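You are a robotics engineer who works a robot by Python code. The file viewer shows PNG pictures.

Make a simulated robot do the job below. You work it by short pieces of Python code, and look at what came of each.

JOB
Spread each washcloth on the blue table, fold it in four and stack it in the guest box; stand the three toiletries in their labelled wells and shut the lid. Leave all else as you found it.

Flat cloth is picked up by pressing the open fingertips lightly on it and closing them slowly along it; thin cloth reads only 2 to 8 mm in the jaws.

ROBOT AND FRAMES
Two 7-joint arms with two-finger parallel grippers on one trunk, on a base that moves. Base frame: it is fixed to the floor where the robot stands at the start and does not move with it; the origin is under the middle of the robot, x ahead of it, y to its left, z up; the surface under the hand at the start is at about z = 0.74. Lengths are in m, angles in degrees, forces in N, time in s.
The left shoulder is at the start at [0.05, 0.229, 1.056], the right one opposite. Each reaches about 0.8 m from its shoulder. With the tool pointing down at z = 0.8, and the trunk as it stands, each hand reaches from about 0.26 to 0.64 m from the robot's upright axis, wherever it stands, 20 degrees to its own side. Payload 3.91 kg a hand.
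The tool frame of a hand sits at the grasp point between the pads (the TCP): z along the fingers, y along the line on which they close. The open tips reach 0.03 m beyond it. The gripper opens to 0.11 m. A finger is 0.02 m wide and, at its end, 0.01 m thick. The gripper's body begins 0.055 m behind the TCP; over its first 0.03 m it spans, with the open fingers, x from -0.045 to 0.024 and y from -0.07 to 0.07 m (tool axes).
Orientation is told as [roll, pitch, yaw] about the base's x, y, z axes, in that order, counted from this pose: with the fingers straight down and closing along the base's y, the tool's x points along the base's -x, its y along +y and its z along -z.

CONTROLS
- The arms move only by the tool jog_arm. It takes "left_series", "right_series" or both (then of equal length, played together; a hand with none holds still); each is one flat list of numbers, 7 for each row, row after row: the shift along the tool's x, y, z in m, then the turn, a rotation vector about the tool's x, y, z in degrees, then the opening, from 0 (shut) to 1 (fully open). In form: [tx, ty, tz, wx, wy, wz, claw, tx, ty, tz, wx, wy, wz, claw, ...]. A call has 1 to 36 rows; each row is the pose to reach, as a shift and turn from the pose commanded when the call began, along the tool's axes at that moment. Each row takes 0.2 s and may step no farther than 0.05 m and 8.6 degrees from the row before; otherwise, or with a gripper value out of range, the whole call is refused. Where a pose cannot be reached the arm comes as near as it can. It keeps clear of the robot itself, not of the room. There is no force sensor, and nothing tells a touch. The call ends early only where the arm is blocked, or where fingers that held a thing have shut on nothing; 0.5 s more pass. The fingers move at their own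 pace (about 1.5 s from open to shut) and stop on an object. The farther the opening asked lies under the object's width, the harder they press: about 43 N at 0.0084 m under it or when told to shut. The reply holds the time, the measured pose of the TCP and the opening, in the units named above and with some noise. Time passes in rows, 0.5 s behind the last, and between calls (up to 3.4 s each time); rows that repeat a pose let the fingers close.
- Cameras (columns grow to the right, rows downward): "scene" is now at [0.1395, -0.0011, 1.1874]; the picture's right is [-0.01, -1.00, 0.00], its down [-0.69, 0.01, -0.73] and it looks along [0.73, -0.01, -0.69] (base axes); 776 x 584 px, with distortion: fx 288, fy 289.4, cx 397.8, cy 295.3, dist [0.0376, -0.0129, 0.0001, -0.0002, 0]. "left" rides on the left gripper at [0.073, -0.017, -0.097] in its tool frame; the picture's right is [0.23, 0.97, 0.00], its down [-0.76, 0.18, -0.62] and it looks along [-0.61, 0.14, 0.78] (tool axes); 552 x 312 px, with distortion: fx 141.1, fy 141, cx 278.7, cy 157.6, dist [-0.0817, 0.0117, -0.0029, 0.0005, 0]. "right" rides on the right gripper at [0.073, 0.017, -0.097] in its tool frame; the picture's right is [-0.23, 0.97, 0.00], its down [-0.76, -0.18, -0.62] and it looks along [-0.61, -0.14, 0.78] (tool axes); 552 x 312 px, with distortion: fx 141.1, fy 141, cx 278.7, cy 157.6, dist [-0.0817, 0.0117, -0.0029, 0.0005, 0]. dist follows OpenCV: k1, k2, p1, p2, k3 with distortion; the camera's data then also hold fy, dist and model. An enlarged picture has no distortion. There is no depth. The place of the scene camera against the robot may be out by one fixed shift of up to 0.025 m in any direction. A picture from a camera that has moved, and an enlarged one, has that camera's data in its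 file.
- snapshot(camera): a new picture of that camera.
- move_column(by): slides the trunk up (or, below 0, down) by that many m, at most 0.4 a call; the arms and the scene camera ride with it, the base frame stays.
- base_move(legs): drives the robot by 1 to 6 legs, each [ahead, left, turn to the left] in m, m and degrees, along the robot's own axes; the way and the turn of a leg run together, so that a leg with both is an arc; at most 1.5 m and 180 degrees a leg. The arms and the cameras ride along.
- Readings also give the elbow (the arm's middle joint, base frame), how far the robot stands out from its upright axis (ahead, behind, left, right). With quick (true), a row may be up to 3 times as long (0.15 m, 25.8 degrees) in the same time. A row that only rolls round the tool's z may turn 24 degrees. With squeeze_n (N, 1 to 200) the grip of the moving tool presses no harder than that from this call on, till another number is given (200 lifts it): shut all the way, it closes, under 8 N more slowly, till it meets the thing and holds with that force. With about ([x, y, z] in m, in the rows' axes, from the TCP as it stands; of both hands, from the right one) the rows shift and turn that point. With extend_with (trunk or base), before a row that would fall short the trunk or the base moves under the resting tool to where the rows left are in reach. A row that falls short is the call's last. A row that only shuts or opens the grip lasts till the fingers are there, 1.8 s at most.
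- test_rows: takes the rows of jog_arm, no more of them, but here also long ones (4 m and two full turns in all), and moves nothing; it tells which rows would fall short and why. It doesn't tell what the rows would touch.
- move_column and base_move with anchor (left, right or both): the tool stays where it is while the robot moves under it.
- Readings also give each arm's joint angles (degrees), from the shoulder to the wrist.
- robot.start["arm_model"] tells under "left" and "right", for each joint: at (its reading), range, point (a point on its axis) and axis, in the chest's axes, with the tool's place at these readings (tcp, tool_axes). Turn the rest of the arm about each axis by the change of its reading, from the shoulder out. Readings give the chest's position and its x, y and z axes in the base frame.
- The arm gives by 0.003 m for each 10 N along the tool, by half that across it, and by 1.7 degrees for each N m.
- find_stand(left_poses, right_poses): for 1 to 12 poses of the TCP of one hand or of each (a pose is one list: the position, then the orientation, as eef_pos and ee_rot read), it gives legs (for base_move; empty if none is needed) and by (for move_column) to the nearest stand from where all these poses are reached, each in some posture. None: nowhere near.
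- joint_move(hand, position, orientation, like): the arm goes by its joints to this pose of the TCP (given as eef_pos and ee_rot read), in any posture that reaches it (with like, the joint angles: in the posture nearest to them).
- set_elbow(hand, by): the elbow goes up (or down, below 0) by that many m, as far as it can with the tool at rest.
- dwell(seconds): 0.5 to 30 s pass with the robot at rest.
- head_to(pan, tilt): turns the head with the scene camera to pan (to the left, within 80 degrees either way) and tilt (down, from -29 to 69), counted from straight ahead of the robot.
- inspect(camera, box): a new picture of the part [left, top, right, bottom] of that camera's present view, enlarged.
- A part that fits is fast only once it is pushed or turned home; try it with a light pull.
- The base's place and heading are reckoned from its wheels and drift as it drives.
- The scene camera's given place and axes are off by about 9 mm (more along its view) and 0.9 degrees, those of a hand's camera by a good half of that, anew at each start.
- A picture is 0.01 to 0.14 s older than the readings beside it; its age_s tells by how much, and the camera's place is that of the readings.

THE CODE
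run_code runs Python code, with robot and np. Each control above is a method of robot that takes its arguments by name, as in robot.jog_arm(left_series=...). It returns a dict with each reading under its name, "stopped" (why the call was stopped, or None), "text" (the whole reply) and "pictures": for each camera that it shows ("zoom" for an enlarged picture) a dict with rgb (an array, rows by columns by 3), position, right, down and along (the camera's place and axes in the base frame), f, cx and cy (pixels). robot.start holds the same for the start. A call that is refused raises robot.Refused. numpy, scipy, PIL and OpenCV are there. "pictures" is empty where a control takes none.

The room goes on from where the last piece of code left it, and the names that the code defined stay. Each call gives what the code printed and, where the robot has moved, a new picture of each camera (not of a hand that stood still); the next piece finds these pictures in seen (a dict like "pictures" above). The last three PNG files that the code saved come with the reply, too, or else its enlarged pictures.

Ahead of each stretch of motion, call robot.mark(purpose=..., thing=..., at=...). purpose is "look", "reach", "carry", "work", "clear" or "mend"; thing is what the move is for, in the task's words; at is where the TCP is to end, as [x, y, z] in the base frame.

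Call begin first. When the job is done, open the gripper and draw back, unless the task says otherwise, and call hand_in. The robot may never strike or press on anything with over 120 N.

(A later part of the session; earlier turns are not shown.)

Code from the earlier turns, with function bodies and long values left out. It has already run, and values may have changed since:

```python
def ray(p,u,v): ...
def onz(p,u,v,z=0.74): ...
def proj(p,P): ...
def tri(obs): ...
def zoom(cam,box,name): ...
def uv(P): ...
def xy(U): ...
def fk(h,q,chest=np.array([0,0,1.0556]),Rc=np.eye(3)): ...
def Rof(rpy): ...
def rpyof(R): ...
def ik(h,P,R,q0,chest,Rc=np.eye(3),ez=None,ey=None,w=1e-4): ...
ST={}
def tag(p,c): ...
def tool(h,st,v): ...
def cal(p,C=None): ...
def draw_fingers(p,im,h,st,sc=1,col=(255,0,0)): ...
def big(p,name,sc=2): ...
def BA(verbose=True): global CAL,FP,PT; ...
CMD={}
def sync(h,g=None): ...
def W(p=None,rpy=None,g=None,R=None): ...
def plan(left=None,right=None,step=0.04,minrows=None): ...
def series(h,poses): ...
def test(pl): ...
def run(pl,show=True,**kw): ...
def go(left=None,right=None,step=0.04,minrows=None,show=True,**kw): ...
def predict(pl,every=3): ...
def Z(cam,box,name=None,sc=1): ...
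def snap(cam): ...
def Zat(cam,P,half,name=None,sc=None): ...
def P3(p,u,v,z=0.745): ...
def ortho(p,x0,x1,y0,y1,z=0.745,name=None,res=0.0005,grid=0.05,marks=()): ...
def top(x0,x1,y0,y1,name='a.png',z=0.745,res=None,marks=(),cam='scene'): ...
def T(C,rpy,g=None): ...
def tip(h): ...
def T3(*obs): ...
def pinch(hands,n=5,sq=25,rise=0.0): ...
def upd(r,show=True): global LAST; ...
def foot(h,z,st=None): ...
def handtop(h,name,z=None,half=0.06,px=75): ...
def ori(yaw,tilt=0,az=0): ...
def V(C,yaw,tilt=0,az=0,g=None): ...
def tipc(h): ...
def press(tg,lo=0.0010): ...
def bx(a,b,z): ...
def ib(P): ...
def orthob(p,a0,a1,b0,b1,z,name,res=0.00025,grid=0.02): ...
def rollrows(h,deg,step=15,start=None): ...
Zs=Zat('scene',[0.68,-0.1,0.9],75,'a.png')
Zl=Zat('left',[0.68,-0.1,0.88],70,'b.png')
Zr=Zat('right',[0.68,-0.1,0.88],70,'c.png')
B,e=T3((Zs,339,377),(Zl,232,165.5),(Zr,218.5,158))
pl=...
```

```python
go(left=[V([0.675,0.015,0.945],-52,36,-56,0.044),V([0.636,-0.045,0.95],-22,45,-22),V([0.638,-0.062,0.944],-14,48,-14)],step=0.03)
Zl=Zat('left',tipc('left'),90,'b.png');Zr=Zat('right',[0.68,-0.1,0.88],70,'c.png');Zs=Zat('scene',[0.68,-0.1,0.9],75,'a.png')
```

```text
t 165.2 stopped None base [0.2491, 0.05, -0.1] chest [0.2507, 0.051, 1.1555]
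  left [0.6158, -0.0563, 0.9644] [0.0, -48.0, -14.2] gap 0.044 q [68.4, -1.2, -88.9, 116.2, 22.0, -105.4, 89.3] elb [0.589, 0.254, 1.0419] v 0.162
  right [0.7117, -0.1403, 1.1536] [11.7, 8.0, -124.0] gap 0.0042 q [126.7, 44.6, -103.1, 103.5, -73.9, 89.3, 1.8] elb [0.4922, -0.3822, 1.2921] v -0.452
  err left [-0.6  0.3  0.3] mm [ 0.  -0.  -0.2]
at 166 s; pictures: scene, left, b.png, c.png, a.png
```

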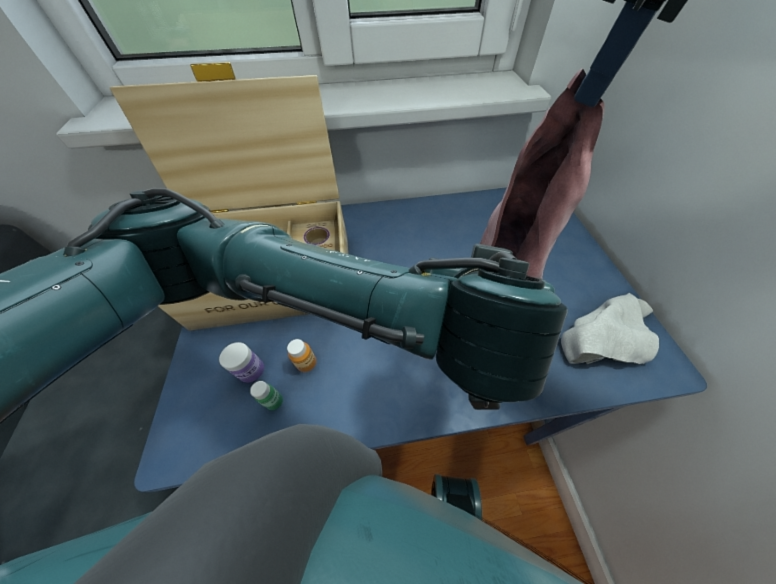

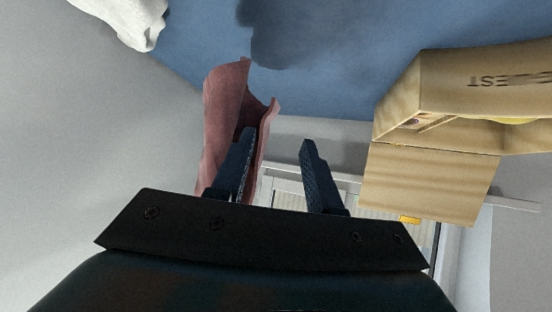

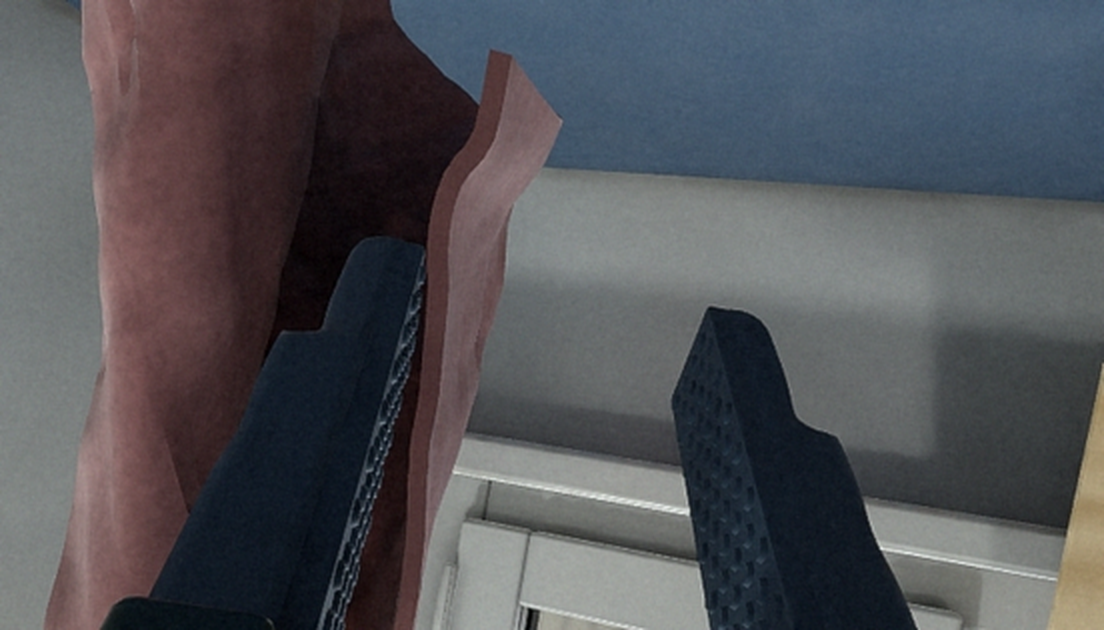

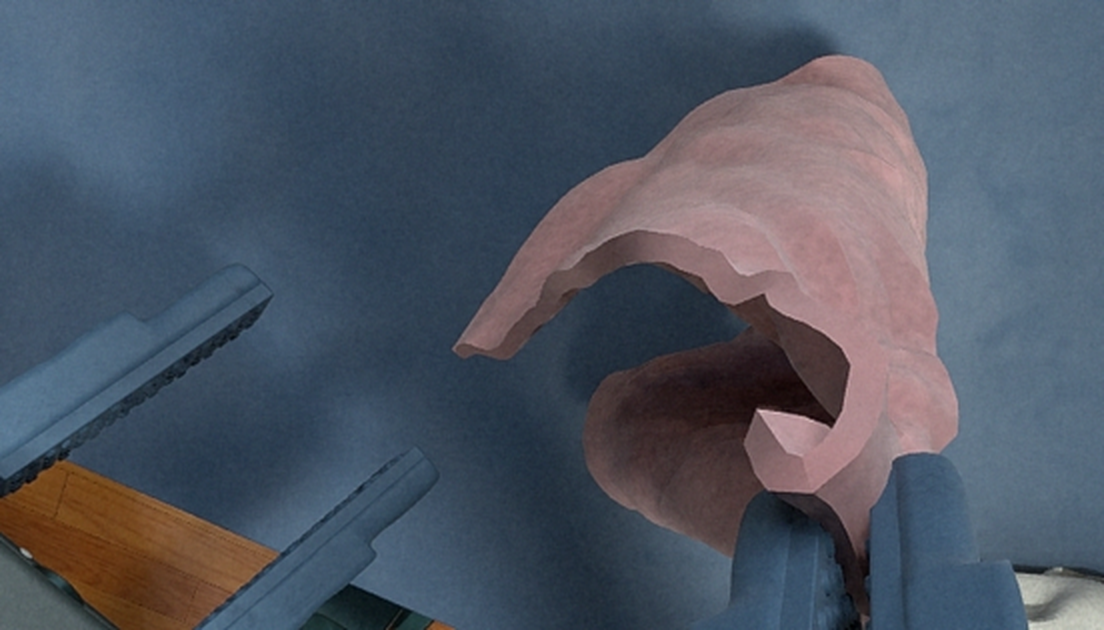

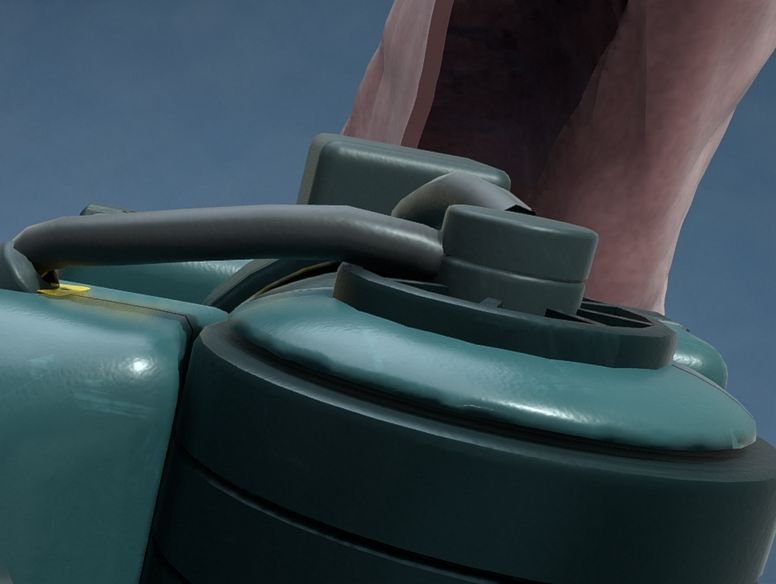

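```python
g=ST['left_finger_gap']/2
Pa=tool('left',ST,[-0.0096,g,0.0286]);Pb=tool('left',ST,[-0.0096,-g,0.0286])
print(Pa,Pb,2*proj(cal(Zr),[Pa,Pb]),'seen (271,293),(416,447)')
print(P3(Zr,271/2,293/2,Pa[2])-Pa,P3(Zr,416/2,447/2,Pb[2])-Pb)
print(T3((Zl,500/2,52/2),(Zr,457/2,350/2)))
for z in(0.89,0.895,0.90): print(P3(Zr,457/2,350/2,z))
o,d=ray(cal(Zl),250,26);print([ (o+d*(x-o[0])/d[0]).round(4) for x in(0.65,0.66,0.67)])
```

```text
[ 0.648  -0.0418  0.9524] [ 0.6372 -0.0844  0.9524] [[283.9227 318.9124]
 [417.2374 460.4779]] seen (271,293),(416,447)
[0.0035 0.0051 0.    ] [0.0029 0.0021 0.    ]
(array([ 0.6538, -0.0783,  0.8931]), [0.0052, 0.0052])
[ 0.6544 -0.0731  0.89  ]
[ 0.6555 -0.0734  0.895 ]
[ 0.6566 -0.0738  0.9   ]
[array([ 0.65  , -0.0827,  0.8942]), array([ 0.66  , -0.0853,  0.8891]), array([ 0.67  , -0.088 ,  0.8841])]
at 166 s; pictures: none, as the robot has not moved
```

```python
go(left=[V([0.643,-0.077,0.939],-13,48,-13),V([0.675,-0.085,0.908],-12,48,-12)],step=0.014,show=False)
Zl=Zat('left',tipc('left'),90,'a.png')
go(left=[W(g=0)],squeeze_n=18)
Zl=Zat('left',tipc('left'),90,'b.png');Zr=Zat('right',[0.68,-0.1,0.88],70,'c.png')
```

```text
t 170.2 stopped None base [0.2491, 0.05, -0.1] chest [0.2507, 0.0509, 1.1553]
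  left [0.6523, -0.0799, 0.9285] [0.2, -47.9, -12.1] gap 0.0029 q [67.0, -3.6, -91.5, 104.2, 19.5, -97.4, 89.1] elb [0.5839, 0.241, 1.0351] v 0.150
  right [0.7118, -0.1404, 1.1535] [11.7, 8.0, -124.0] gap 0.0042 q [126.7, 44.6, -103.0, 103.5, -73.8, 89.4, 1.8] elb [0.4922, -0.3822, 1.2921] v -0.452
  err left [-0.9  0.5  0.4] mm [0.2 0.1 0. ]
at 170 s; pictures: scene, left, a.png, b.png, c.png
```

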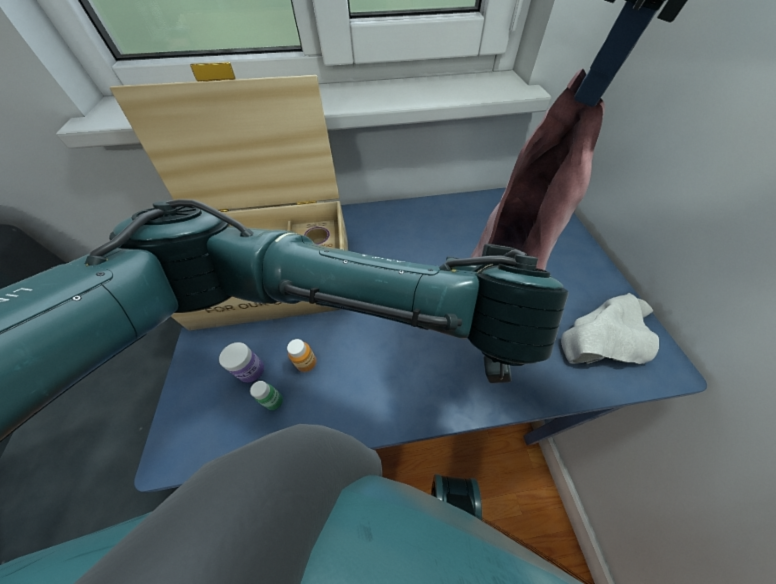

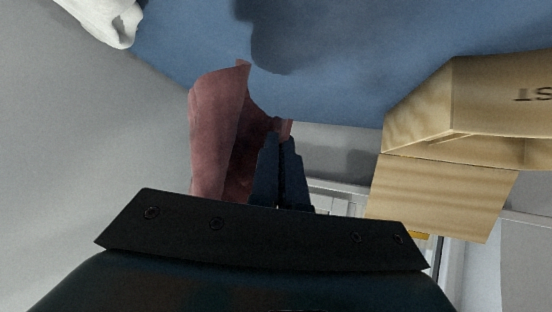

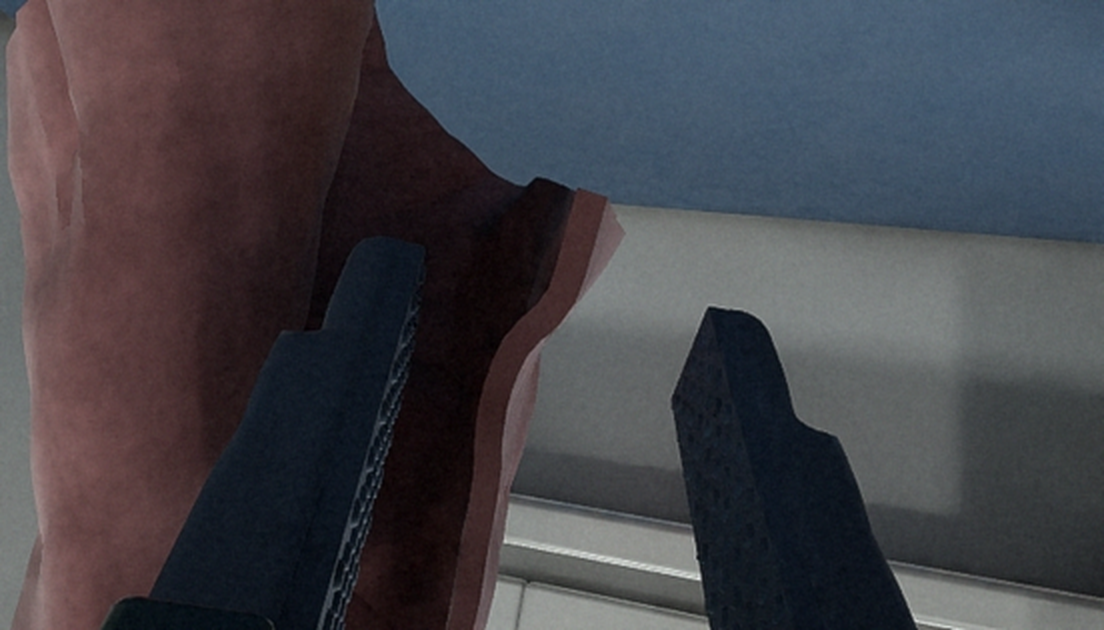

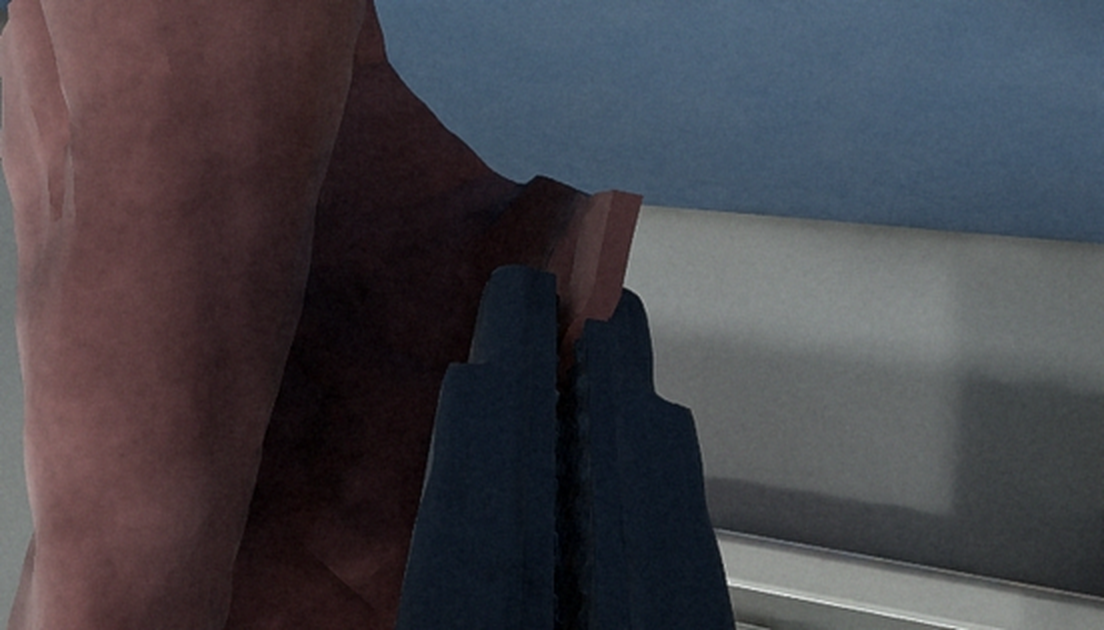

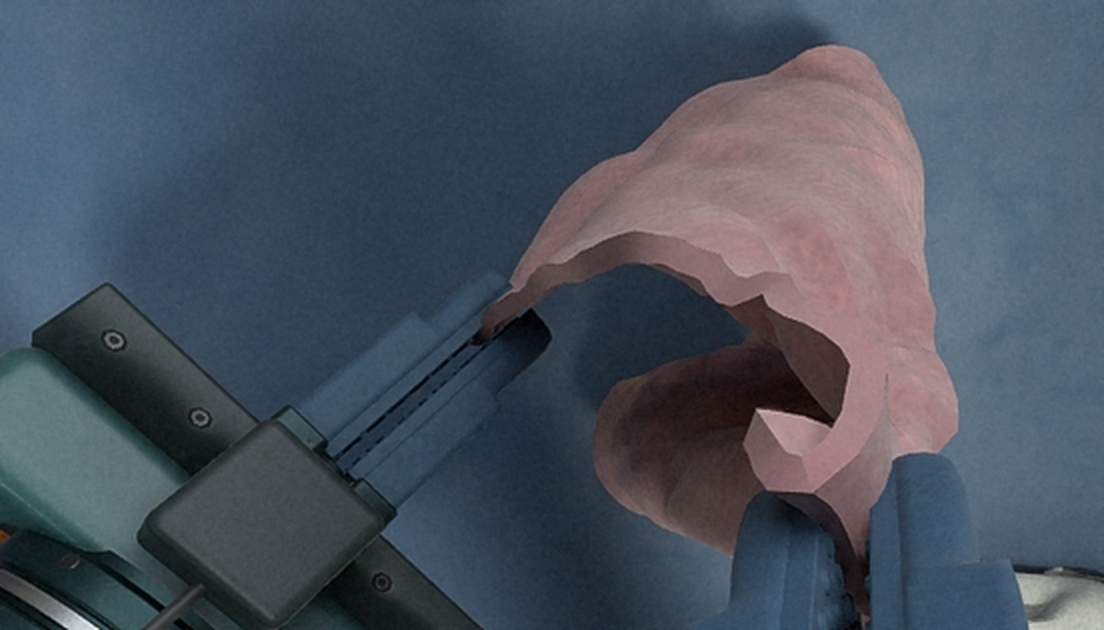

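```python
def hullpts(h,a):
    P=[(0,0,.03),(0,0,-.02),(.073,-.017 if h=='left' else .017,-.11)]+[(x,y,z) for x in(-.045,.024) for y in(-.06,.06) for z in(-.055,-.10)]+[(x,y,-.19) for x,y in((.05,0),(-.05,0),(0,.05),(0,-.05))]
    return a['p']+np.array(P)@a['R'].T
def gaps(pl):
    from scipy.spatial.distance import cdist
    d=[cdist(hullpts('left',a),hullpts('right',b)).min() for a,b in zip(pl['left'],pl['right'])]
    t=[np.linalg.norm(a['p']+a['R']@[0,0,.03]-b['p']-b['R']@[0,0,.03]) for a,b in zip(pl['left'],pl['right'])]
    print('min gap %.3f'%min(d),'tip dist',np.round(t,3))
pl=plan(left=[V([0.705,-0.025,0.945],-40,32,-35),V([0.755,0.02,1.0],-70,10,-40),V([0.80,0.04,1.025],-90,8,90)],
        right=[V([0.745,-0.155,1.115],-82,15,0),V([0.775,-0.172,1.085],-42,19,0),V([0.80,-0.18,1.03],-3,24,0)],step=0.025)
test(pl);predict(pl,5);gaps(pl)
```

```text
21 rows: every row is in reach
left 4 [ 0.679 -0.034  0.956] [ 73.  11. -83. 110.  40. -85.  65.] e0.000 [0.596 0.318 1.066] v0.224
left 9 [0.716 0.004 0.997] [ 81.  15. -77.  99.  68. -85.  28.] e0.000 [0.602 0.341 1.112] v0.246
left 14 [0.759 0.026 1.034] [ 89.   8. -76.  76.  82. -97.  -6.] e0.000 [0.61  0.303 1.156] v0.207
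left 19 [0.796 0.035 1.053] [  95.   -4.  -80.   51.   83. -106.  -35.] e0.000 [0.607 0.241 1.186] v0.146
left 20 [0.8   0.036 1.055] [  96.   -5.  -81.   47.   83. -107.  -38.] e0.000 [0.605 0.232 1.189] v0.138
right 4 [ 0.729 -0.15   1.148] [ 124.   45. -102.  101.  -76.   89.  -30.] e0.000 [ 0.497 -0.383  1.282] v-0.454
right 9 [ 0.749 -0.163  1.134] [ 121.   46. -101.   99.  -80.   88.  -63.] e0.000 [ 0.501 -0.387  1.269] v-0.458
right 14 [ 0.769 -0.174  1.107] [ 117.   48. -102.  100.  -86.   82.  -93.] e0.000 [ 0.502 -0.393  1.253] v-0.465
right 19 [ 0.786 -0.179  1.062] [ 113.   49. -105.  102.  -94.   75. -121.] e0.000 [ 0.505 -0.399  1.235] v-0.470
right 20 [ 0.788 -0.18   1.057] [ 112.   49. -106.  102.  -95.   74. -124.] e0.000 [ 0.505 -0.399  1.233] v-0.471
min gap 0.092 tip dist [0.226 0.224 0.222 0.221 0.22  0.219 0.218 0.216 0.214 0.212 0.211 0.21  0.211 0.211 0.211 0.212 0.213 0.214 0.216 0.218 0.22 ]
at 170 s; pictures: scene
```

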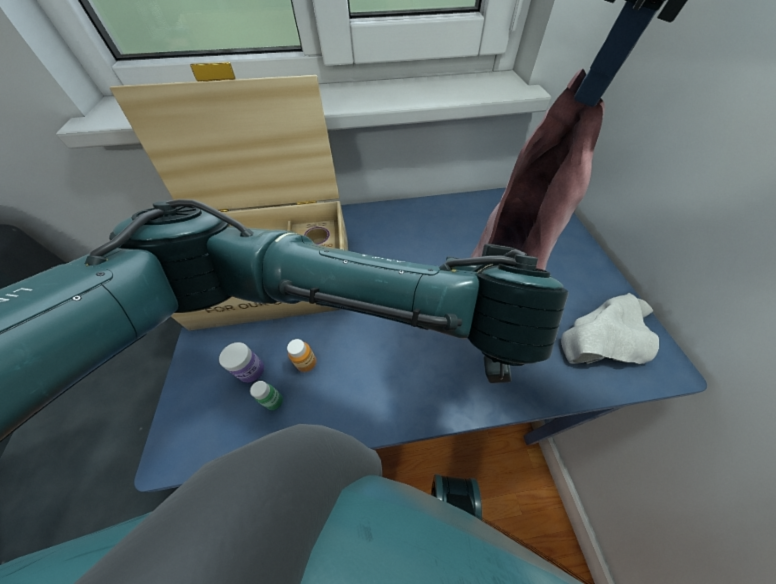

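```python
robot.mark(purpose='work',thing='pink washcloth: open it between both hands',at=[0.80,0.036,1.055])
run(pl)
Zs=Zat('scene',[0.80,-0.07,0.92],130,'a.png')
```

```text
t 175.1 stopped None base [0.2491, 0.05, -0.1] chest [0.2507, 0.051, 1.1552]
  left [0.7991, 0.0361, 1.0552] [-0.1, 7.9, -90.2] gap 0.003 q [96.1, -5.0, -81.2, 47.7, 84.1, -106.5, -38.3] elb [0.606, 0.2339, 1.191] v 0.140
  right [0.7867, -0.1798, 1.0571] [1.6, -24.2, -3.4] gap 0.0042 q [111.6, 49.5, -104.6, 102.2, -95.3, 74.0, -123.2] elb [0.5042, -0.4009, 1.2301] v -0.473
  err left [-0.9  0.3  0.5] mm [-0.1  0.1 -0.2]
  err right [-1.1  0.2 -0.3] mm [ 0.2 -0.2 -0. ]
at 175 s; pictures: scene, right, left, a.png
```

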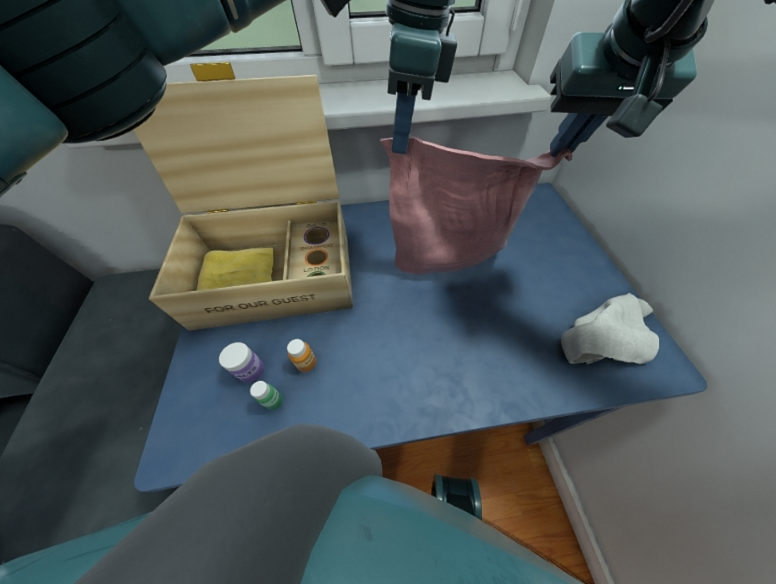

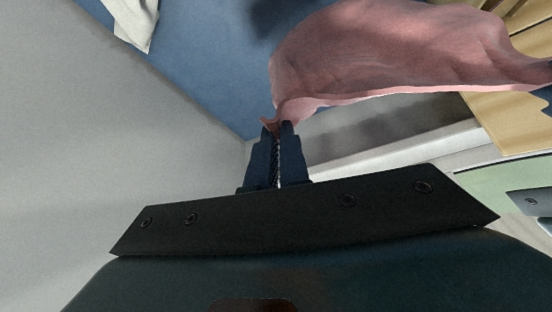

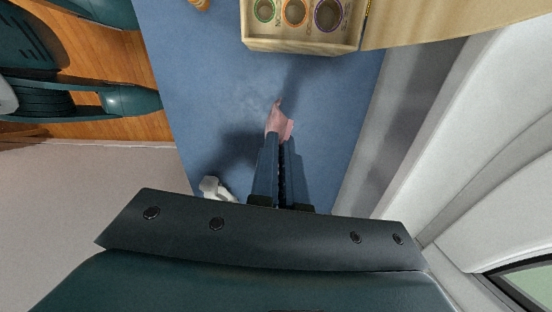

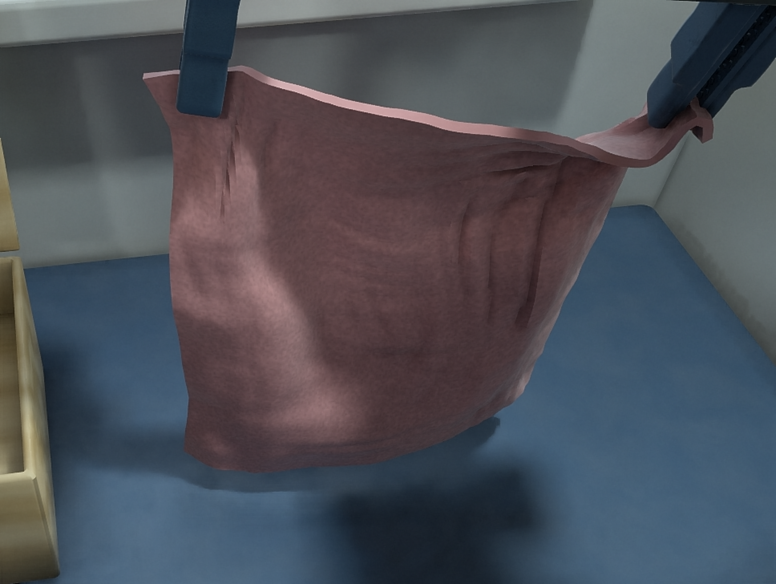

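```python
pl=plan(left=[V([0.775,0.042,0.985],-90,6,60),V([0.69,0.043,0.875],-90,10,15),V([0.607,0.043,0.78],-90,18,8),V([0.578,0.043,0.754],-90,20,5)],
        right=[V([0.77,-0.183,0.988],-3,22,0),V([0.685,-0.185,0.878],-3,17,0),V([0.602,-0.185,0.782],-3,13,0),V([0.573,-0.185,0.755],-3,12,0)],step=[0.02,0.03,0.03,0.015])
test(pl);predict(pl,4)
```

```text
16 rows: every row is in reach
left 3 [0.76  0.04  0.996] [ 89.   6. -82.  73.  81. -99. -24.] e0.000 [0.611 0.291 1.151] v0.196
left 7 [0.685 0.042 0.905] [ 79.  13. -89.  97.  69. -91.  -6.] e0.000 [0.601 0.329 1.097] v0.234
left 11 [0.612 0.042 0.823] [  70.   13. -100.  109.   51.  -89.   10.] e0.000 [0.588 0.329 1.047] v0.237
left 15 [0.568 0.042 0.782] [  65.   11. -107.  113.   40.  -89.   19.] e0.000 [0.576 0.323 1.018] v0.232
right 3 [ 0.745 -0.184  0.997] [ 108.   54. -108.  112. -100.   71. -117.] e0.000 [ 0.491 -0.418  1.209] v-0.487
right 7 [ 0.676 -0.185  0.907] [  99.   59. -115.  123. -112.   67. -107.] e0.000 [ 0.476 -0.434  1.176] v-0.501
right 11 [ 0.609 -0.185  0.825] [  88.   60. -121.  129. -127.   63.  -97.] e0.000 [ 0.469 -0.439  1.14 ] v-0.505
right 15 [ 0.567 -0.185  0.784] [  81.   60. -124.  130. -137.   61.  -91.] e0.000 [ 0.465 -0.439  1.118] v-0.504
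at 177 s; pictures: scene
```

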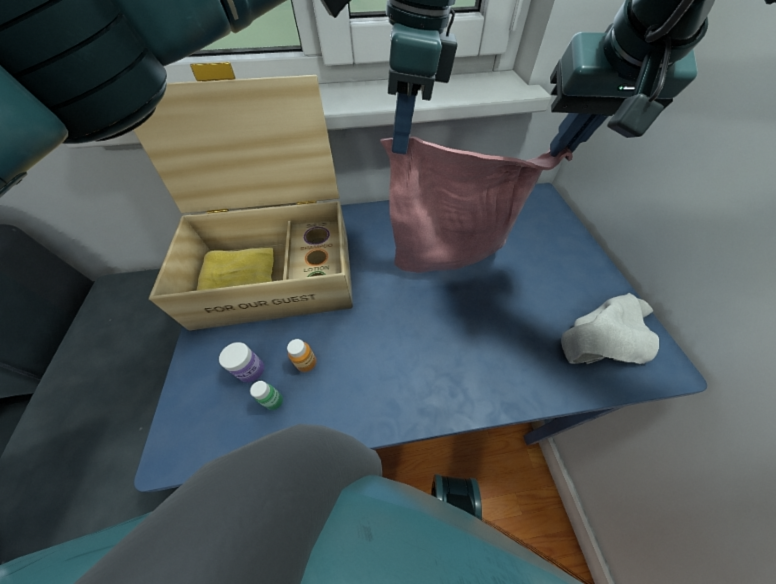

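```python
robot.mark(purpose='work',thing='pink washcloth: spread it on the table',at=[0.568,0.042,0.782])
pl=plan(left=[V([0.87,0.042,1.02],-90,20,5),V([0.84,0.042,0.975],-90,20,5),V([0.725,0.043,0.875],-90,20,5),V([0.612,0.043,0.778],-90,20,5),V([0.576,0.043,0.754],-90,20,5)],
        right=[V([0.865,-0.183,1.023],-3,26,0),V([0.835,-0.184,0.978],-3,25,0),V([0.72,-0.185,0.878],-3,19,0),V([0.607,-0.185,0.78],-3,13,0),V([0.571,-0.185,0.755],-3,12,0)],step=[0.017,0.018,0.03,0.03,0.015])
test(pl);run(pl)
Ty=top(0.48,0.90,-0.29,0.13,'a.png')
```

```text
22 rows: every row is in reach
t 181.9 stopped None base [0.2491, 0.05, -0.1] chest [0.2508, 0.051, 1.1553]
  left [0.5646, 0.0424, 0.7828] [19.9, 1.8, -89.9] gap 0.003 q [66.3, 10.7, -108.8, 113.2, 40.8, -88.2, 21.0] elb [0.58, 0.319, 1.0261] v 0.228
  right [0.5645, -0.1848, 0.7838] [0.9, -12.4, -3.2] gap 0.0042 q [81.2, 60.6, -125.2, 130.9, -138.4, 60.7, -89.8] elb [0.4643, -0.44, 1.1179] v -0.505
  err left [-1.2  0.3  0.6] mm [ 0.1  0.  -0.2]
  err right [-0.3  0.2 -0.5] mm [ 0.2 -0.4 -0.1]
at 182 s; pictures: scene, right, left, a.png
```

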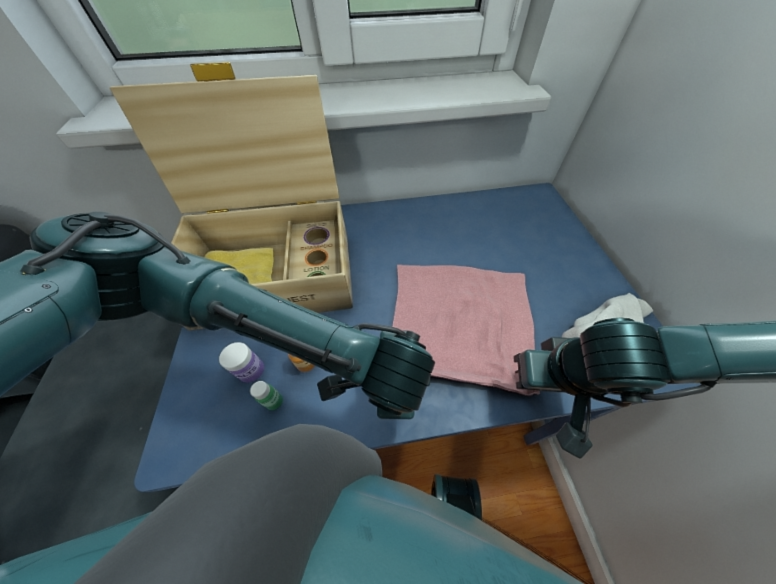

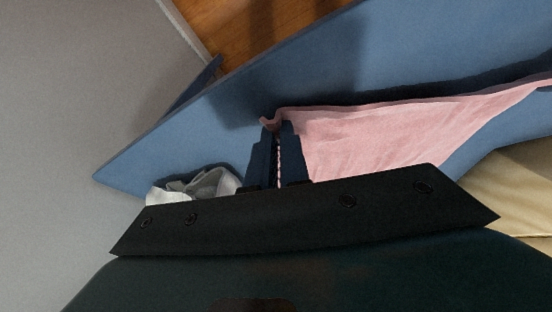

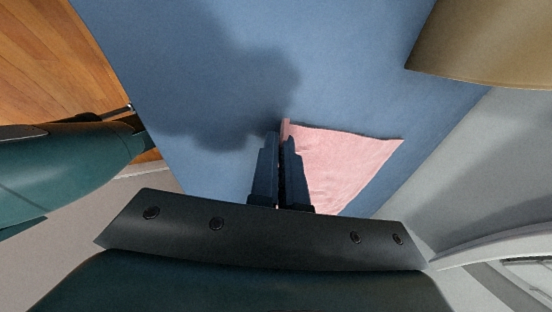

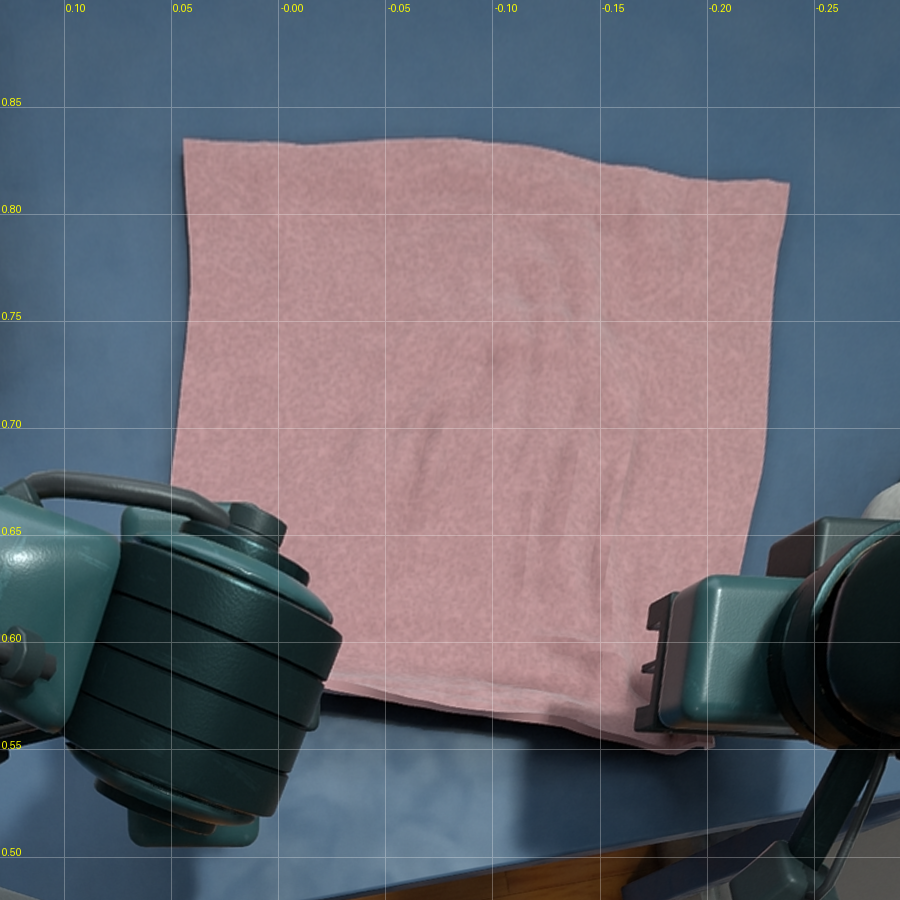

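```python
go(left=[V([0.562,0.043,0.752],-90,20,5)],right=[V([0.558,-0.186,0.753],-3,12,0)],step=0.01,show=False)
robot.mark(purpose='clear',thing='pink washcloth',at=[0.56,0.044,0.83])
go(left=[V([0.550,0.043,0.756],-90,20,5,0.035),V([0.548,0.043,0.80],-90,16,5)],right=[V([0.558,-0.201,0.755],-3,12,0,0.035),V([0.565,-0.204,0.80],-10,10,0)],minrows=[3,3],step=0.02,show=False)
robot.mark(purpose='reach',thing='pink washcloth, far corners',at=[0.803,0.03,0.772])
go(left=[V([0.67,0.04,0.82],-90,6,5),V([0.80,0.03,0.768],-90)],right=[V([0.67,-0.21,0.82],-52,4,0),V([0.783,-0.221,0.772],-95)])
Ty=top(0.48,0.90,-0.29,0.13,'a.png')
handtop('left','b.png');handtop('right','c.png');
```

```text
t 187.9 stopped None base [0.2491, 0.05, -0.1] chest [0.2508, 0.0511, 1.1549]
  left [0.7989, 0.0297, 0.7983] [0.0, -0.1, -90.4] gap 0.035 q [70.8, -4.4, -88.3, 43.0, 74.6, -78.2, -41.8] elb [0.5911, 0.2369, 1.0548] v 0.145
  right [0.7832, -0.2196, 0.8015] [0.0, 0.0, -94.7] gap 0.0352 q [80.2, 40.3, -105.1, 74.2, -91.6, 67.3, -49.9] elb [0.546, -0.363, 1.1069] v -0.441
  err left [-1.1 -0.3  0.3] mm [-0.1  0.  -0.4]
  err right [ 0.2  1.4 -0.5] mm [-0.   0.   0.3]
at 188 s; pictures: scene, right, left, a.png, b.png, c.png
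```

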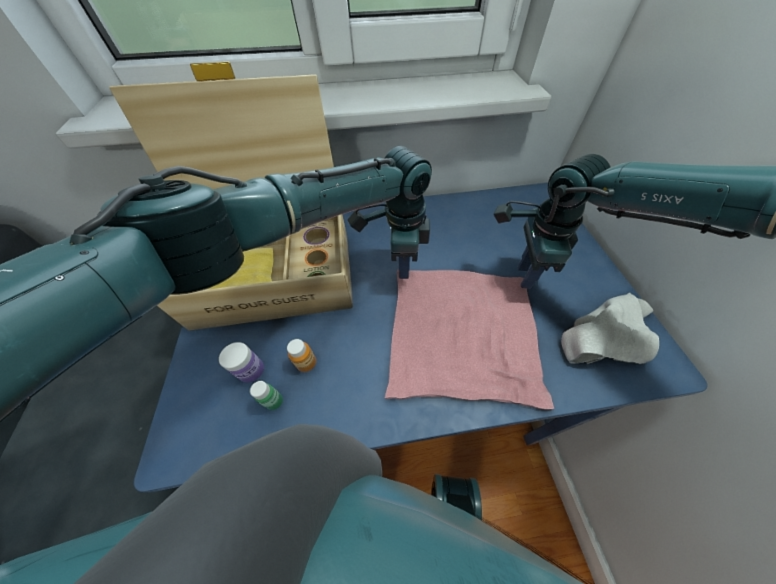

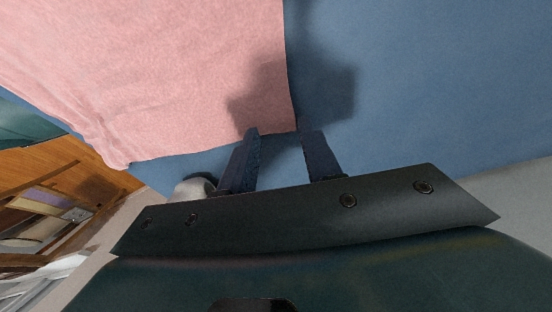

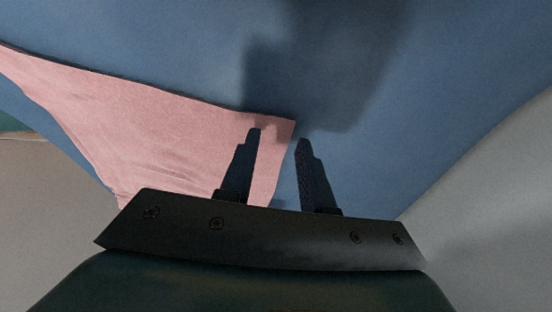

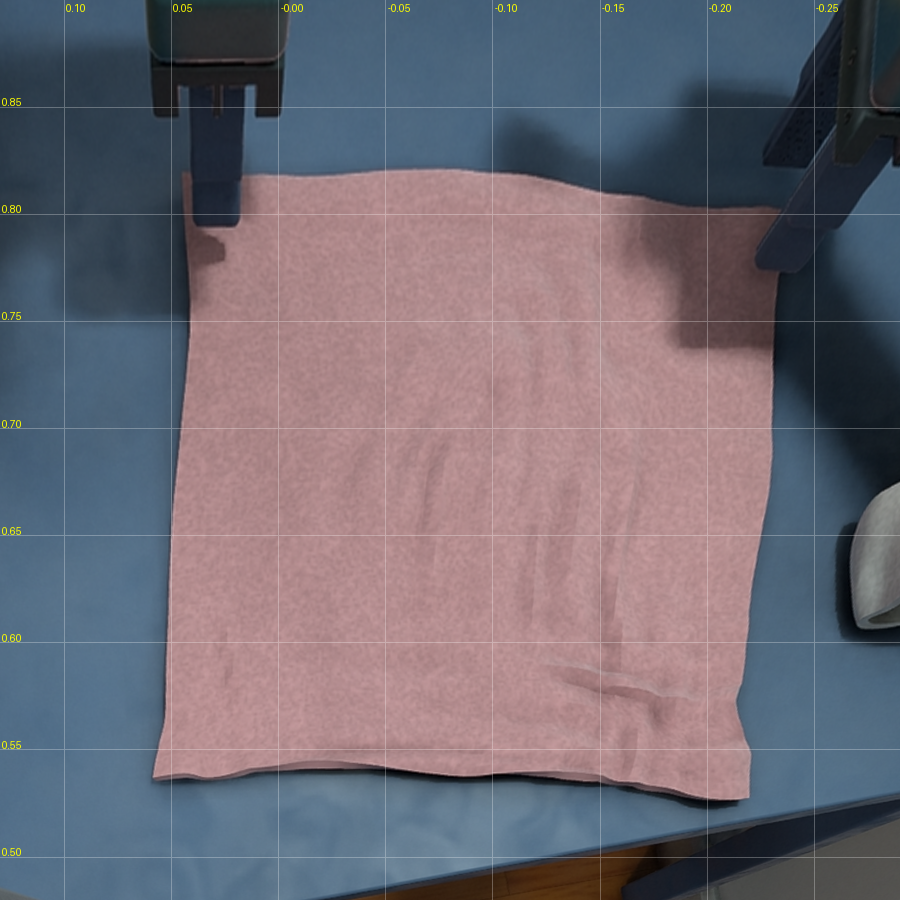

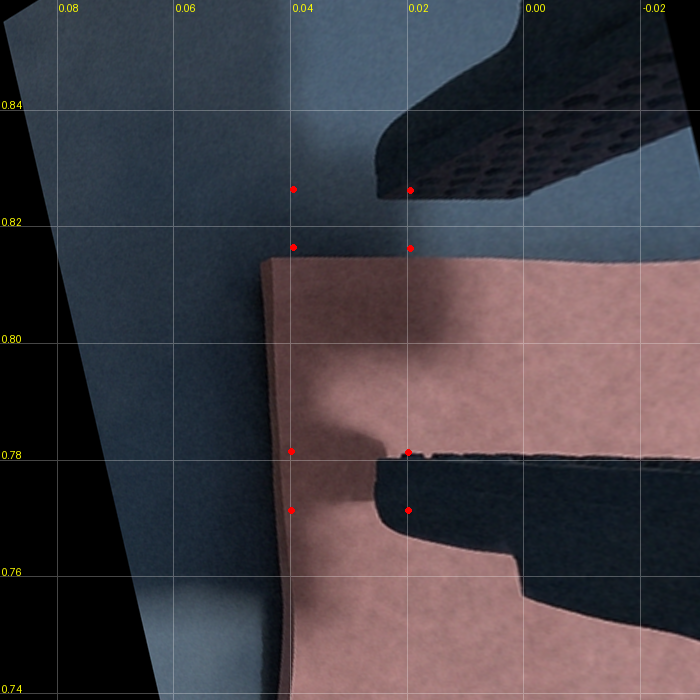

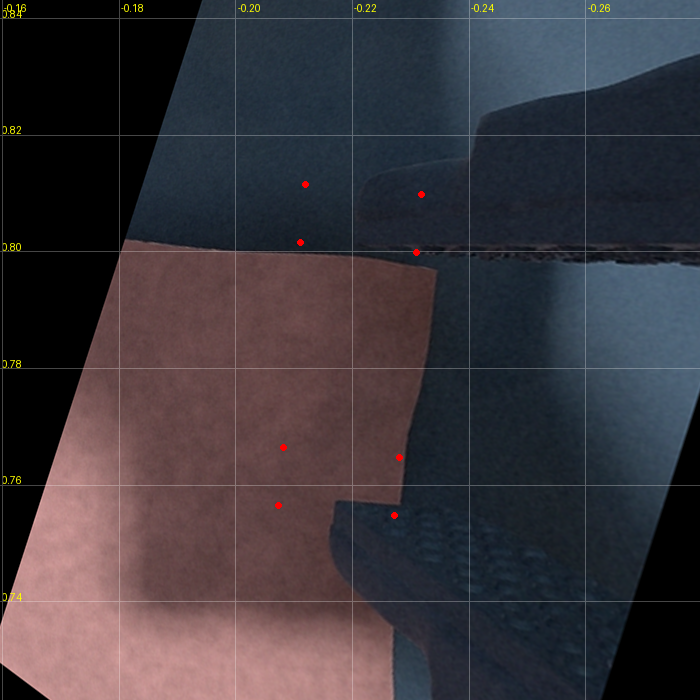

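```python
ok=press({'left':V([0.80,0.029,0.739],-90),'right':V([0.783,-0.22,0.7425],-95)})
robot.mark(purpose='work',thing='pink washcloth: pinch the far corners',at=list(CMD['left']['p']))
if ok: pinch(['left','right'],sq=15,n=4)
Ty=top(0.48,0.90,-0.29,0.13,'a.png')
```

```text
{'left': (2.7, array([0.7993, 0.0288, 0.7417])), 'right': (2.7, array([ 0.7837, -0.2191,  0.7452]))}
t 192.1 stopped None base [0.2491, 0.05, -0.1] chest [0.2499, 0.051, 1.1552]
  left [0.7985, 0.0285, 0.7718] [0.0, -0.2, -90.1] gap 0.0045 q [68.2, -6.9, -88.4, 37.2, 73.4, -75.3, -44.2] elb [0.5837, 0.2229, 1.0422] v 0.132
  right [0.7835, -0.2189, 0.7754] [0.1, 0.4, -94.8] gap 0.0046 q [78.2, 38.3, -107.2, 70.8, -90.7, 63.5, -51.1] elb [0.5501, -0.3549, 1.0968] v -0.434
  err left [-1.5 -0.5  2.8] mm [-0.2  0.  -0.1]
  err right [0.5 1.1 2.9] mm [ 0.4 -0.1  0.2]
at 192 s; pictures: scene, right, left, a.png
```

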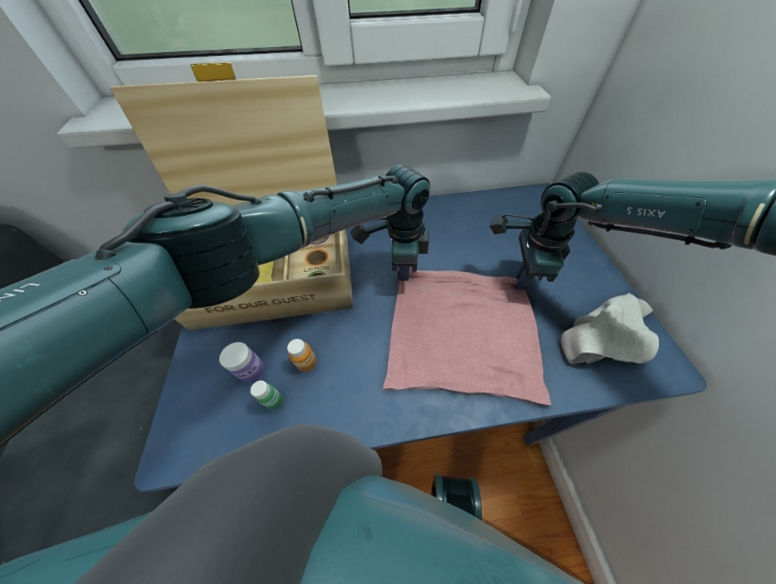

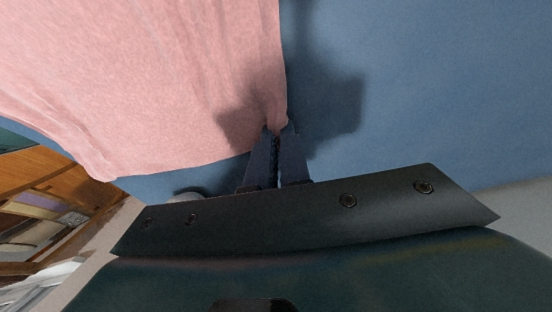

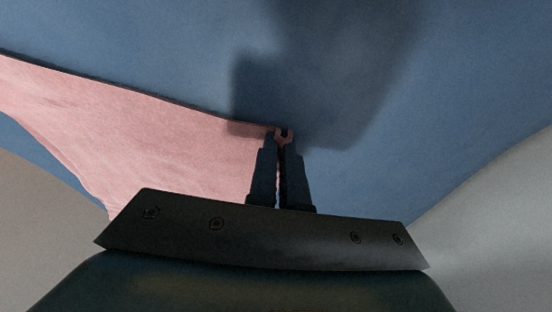

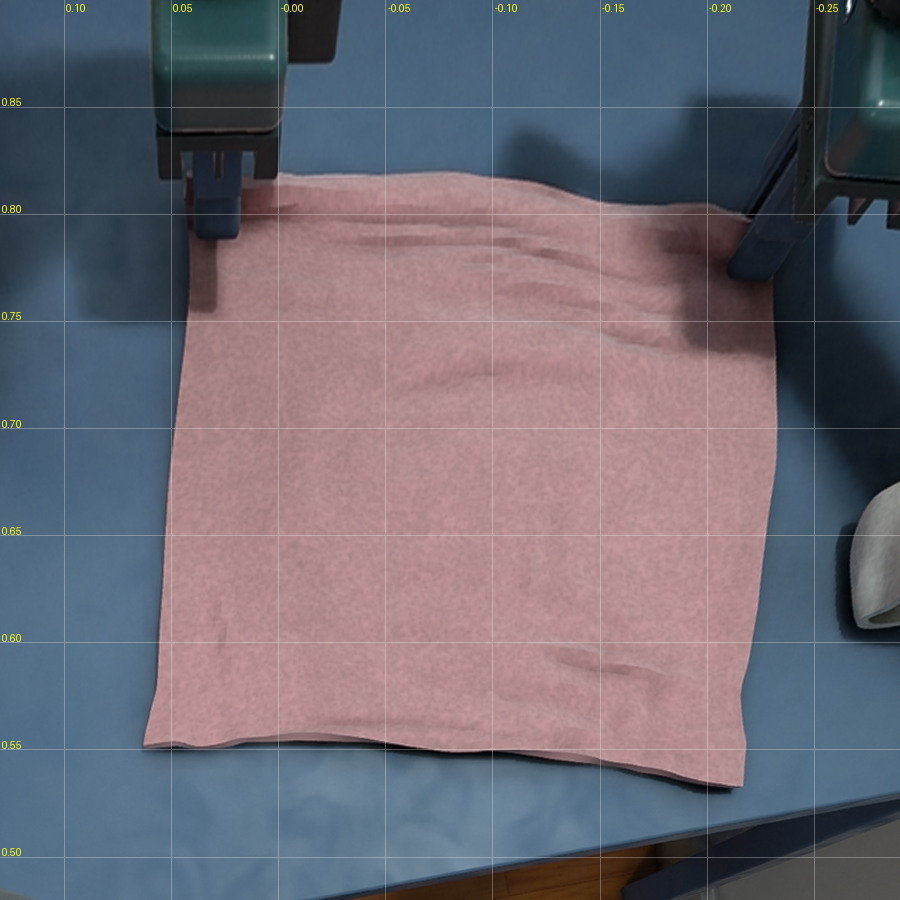

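```python
robot.mark(purpose='work',thing='pink washcloth: first fold',at=[0.566,0.045,0.787])
go(left=[V([0.77,0.031,0.80],-91,3,-4),V([0.686,0.037,0.84],-93,10,-4),V([0.61,0.043,0.80],-94,19,-4),V([0.576,0.045,0.76],-94,22,-4)],
   right=[V([0.753,-0.217,0.804],-95,3,-4),V([0.668,-0.211,0.844],-94,9,-4),V([0.593,-0.206,0.804],-94,16,-4),V([0.559,-0.204,0.763],-94,18,-4)],step=0.025,show=False)
robot.mark(purpose='clear',thing='pink washcloth',at=[0.55,0.046,0.79])
go(left=[V([0.566,0.046,0.763],-94,22,-4,0.034)],right=[V([0.55,-0.203,0.765],-94,18,-4,0.034)],minrows=3,show=False)
robot.mark(purpose='reach',thing='pink washcloth, right end of the strip',at=[0.598,-0.206,0.775])
go(left=[V([0.556,0.051,0.80],-88,18,-4),V([0.58,0.13,0.865],-45,8,-4),V([0.60,0.22,0.885],-4,0,0,0.046)],
        right=[V([0.542,-0.204,0.795],-88,14,-4),V([0.575,-0.205,0.81],-45,4,0),V([0.598,-0.205,0.775],-6,5,90,0.04)],step=0.025)
Ty=top(0.48,0.80,-0.26,0.11,'a.png')
handtop('right','b.png',z=0.752,half=0.08,px=100);
```

```text
t 200.0 stopped None base [0.2491, 0.05, -0.1] chest [0.2509, 0.0508, 1.1553]
  left [0.5999, 0.2204, 0.9149] [0.1, 0.2, -4.1] gap 0.0456 q [64.0, 48.7, -71.5, 126.6, 75.6, -98.8, 69.9] elb [0.5, 0.5009, 1.065] v 0.420
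  right [0.5979, -0.2074, 0.8036] [5.0, 0.2, -5.8] gap 0.0405 q [89.5, 62.5, -123.5, 119.9, -106.3, 56.7, -113.0] elb [0.4589, -0.4448, 1.1429] v -0.509
  err left [-0.1  0.4 -0.1] mm [ 0.1  0.2 -0.1]
  err right [-0.1  0.2 -1.3] mm [-0.  -0.3  0.2]
at 200 s; pictures: scene, right, left, a.png, b.png
```

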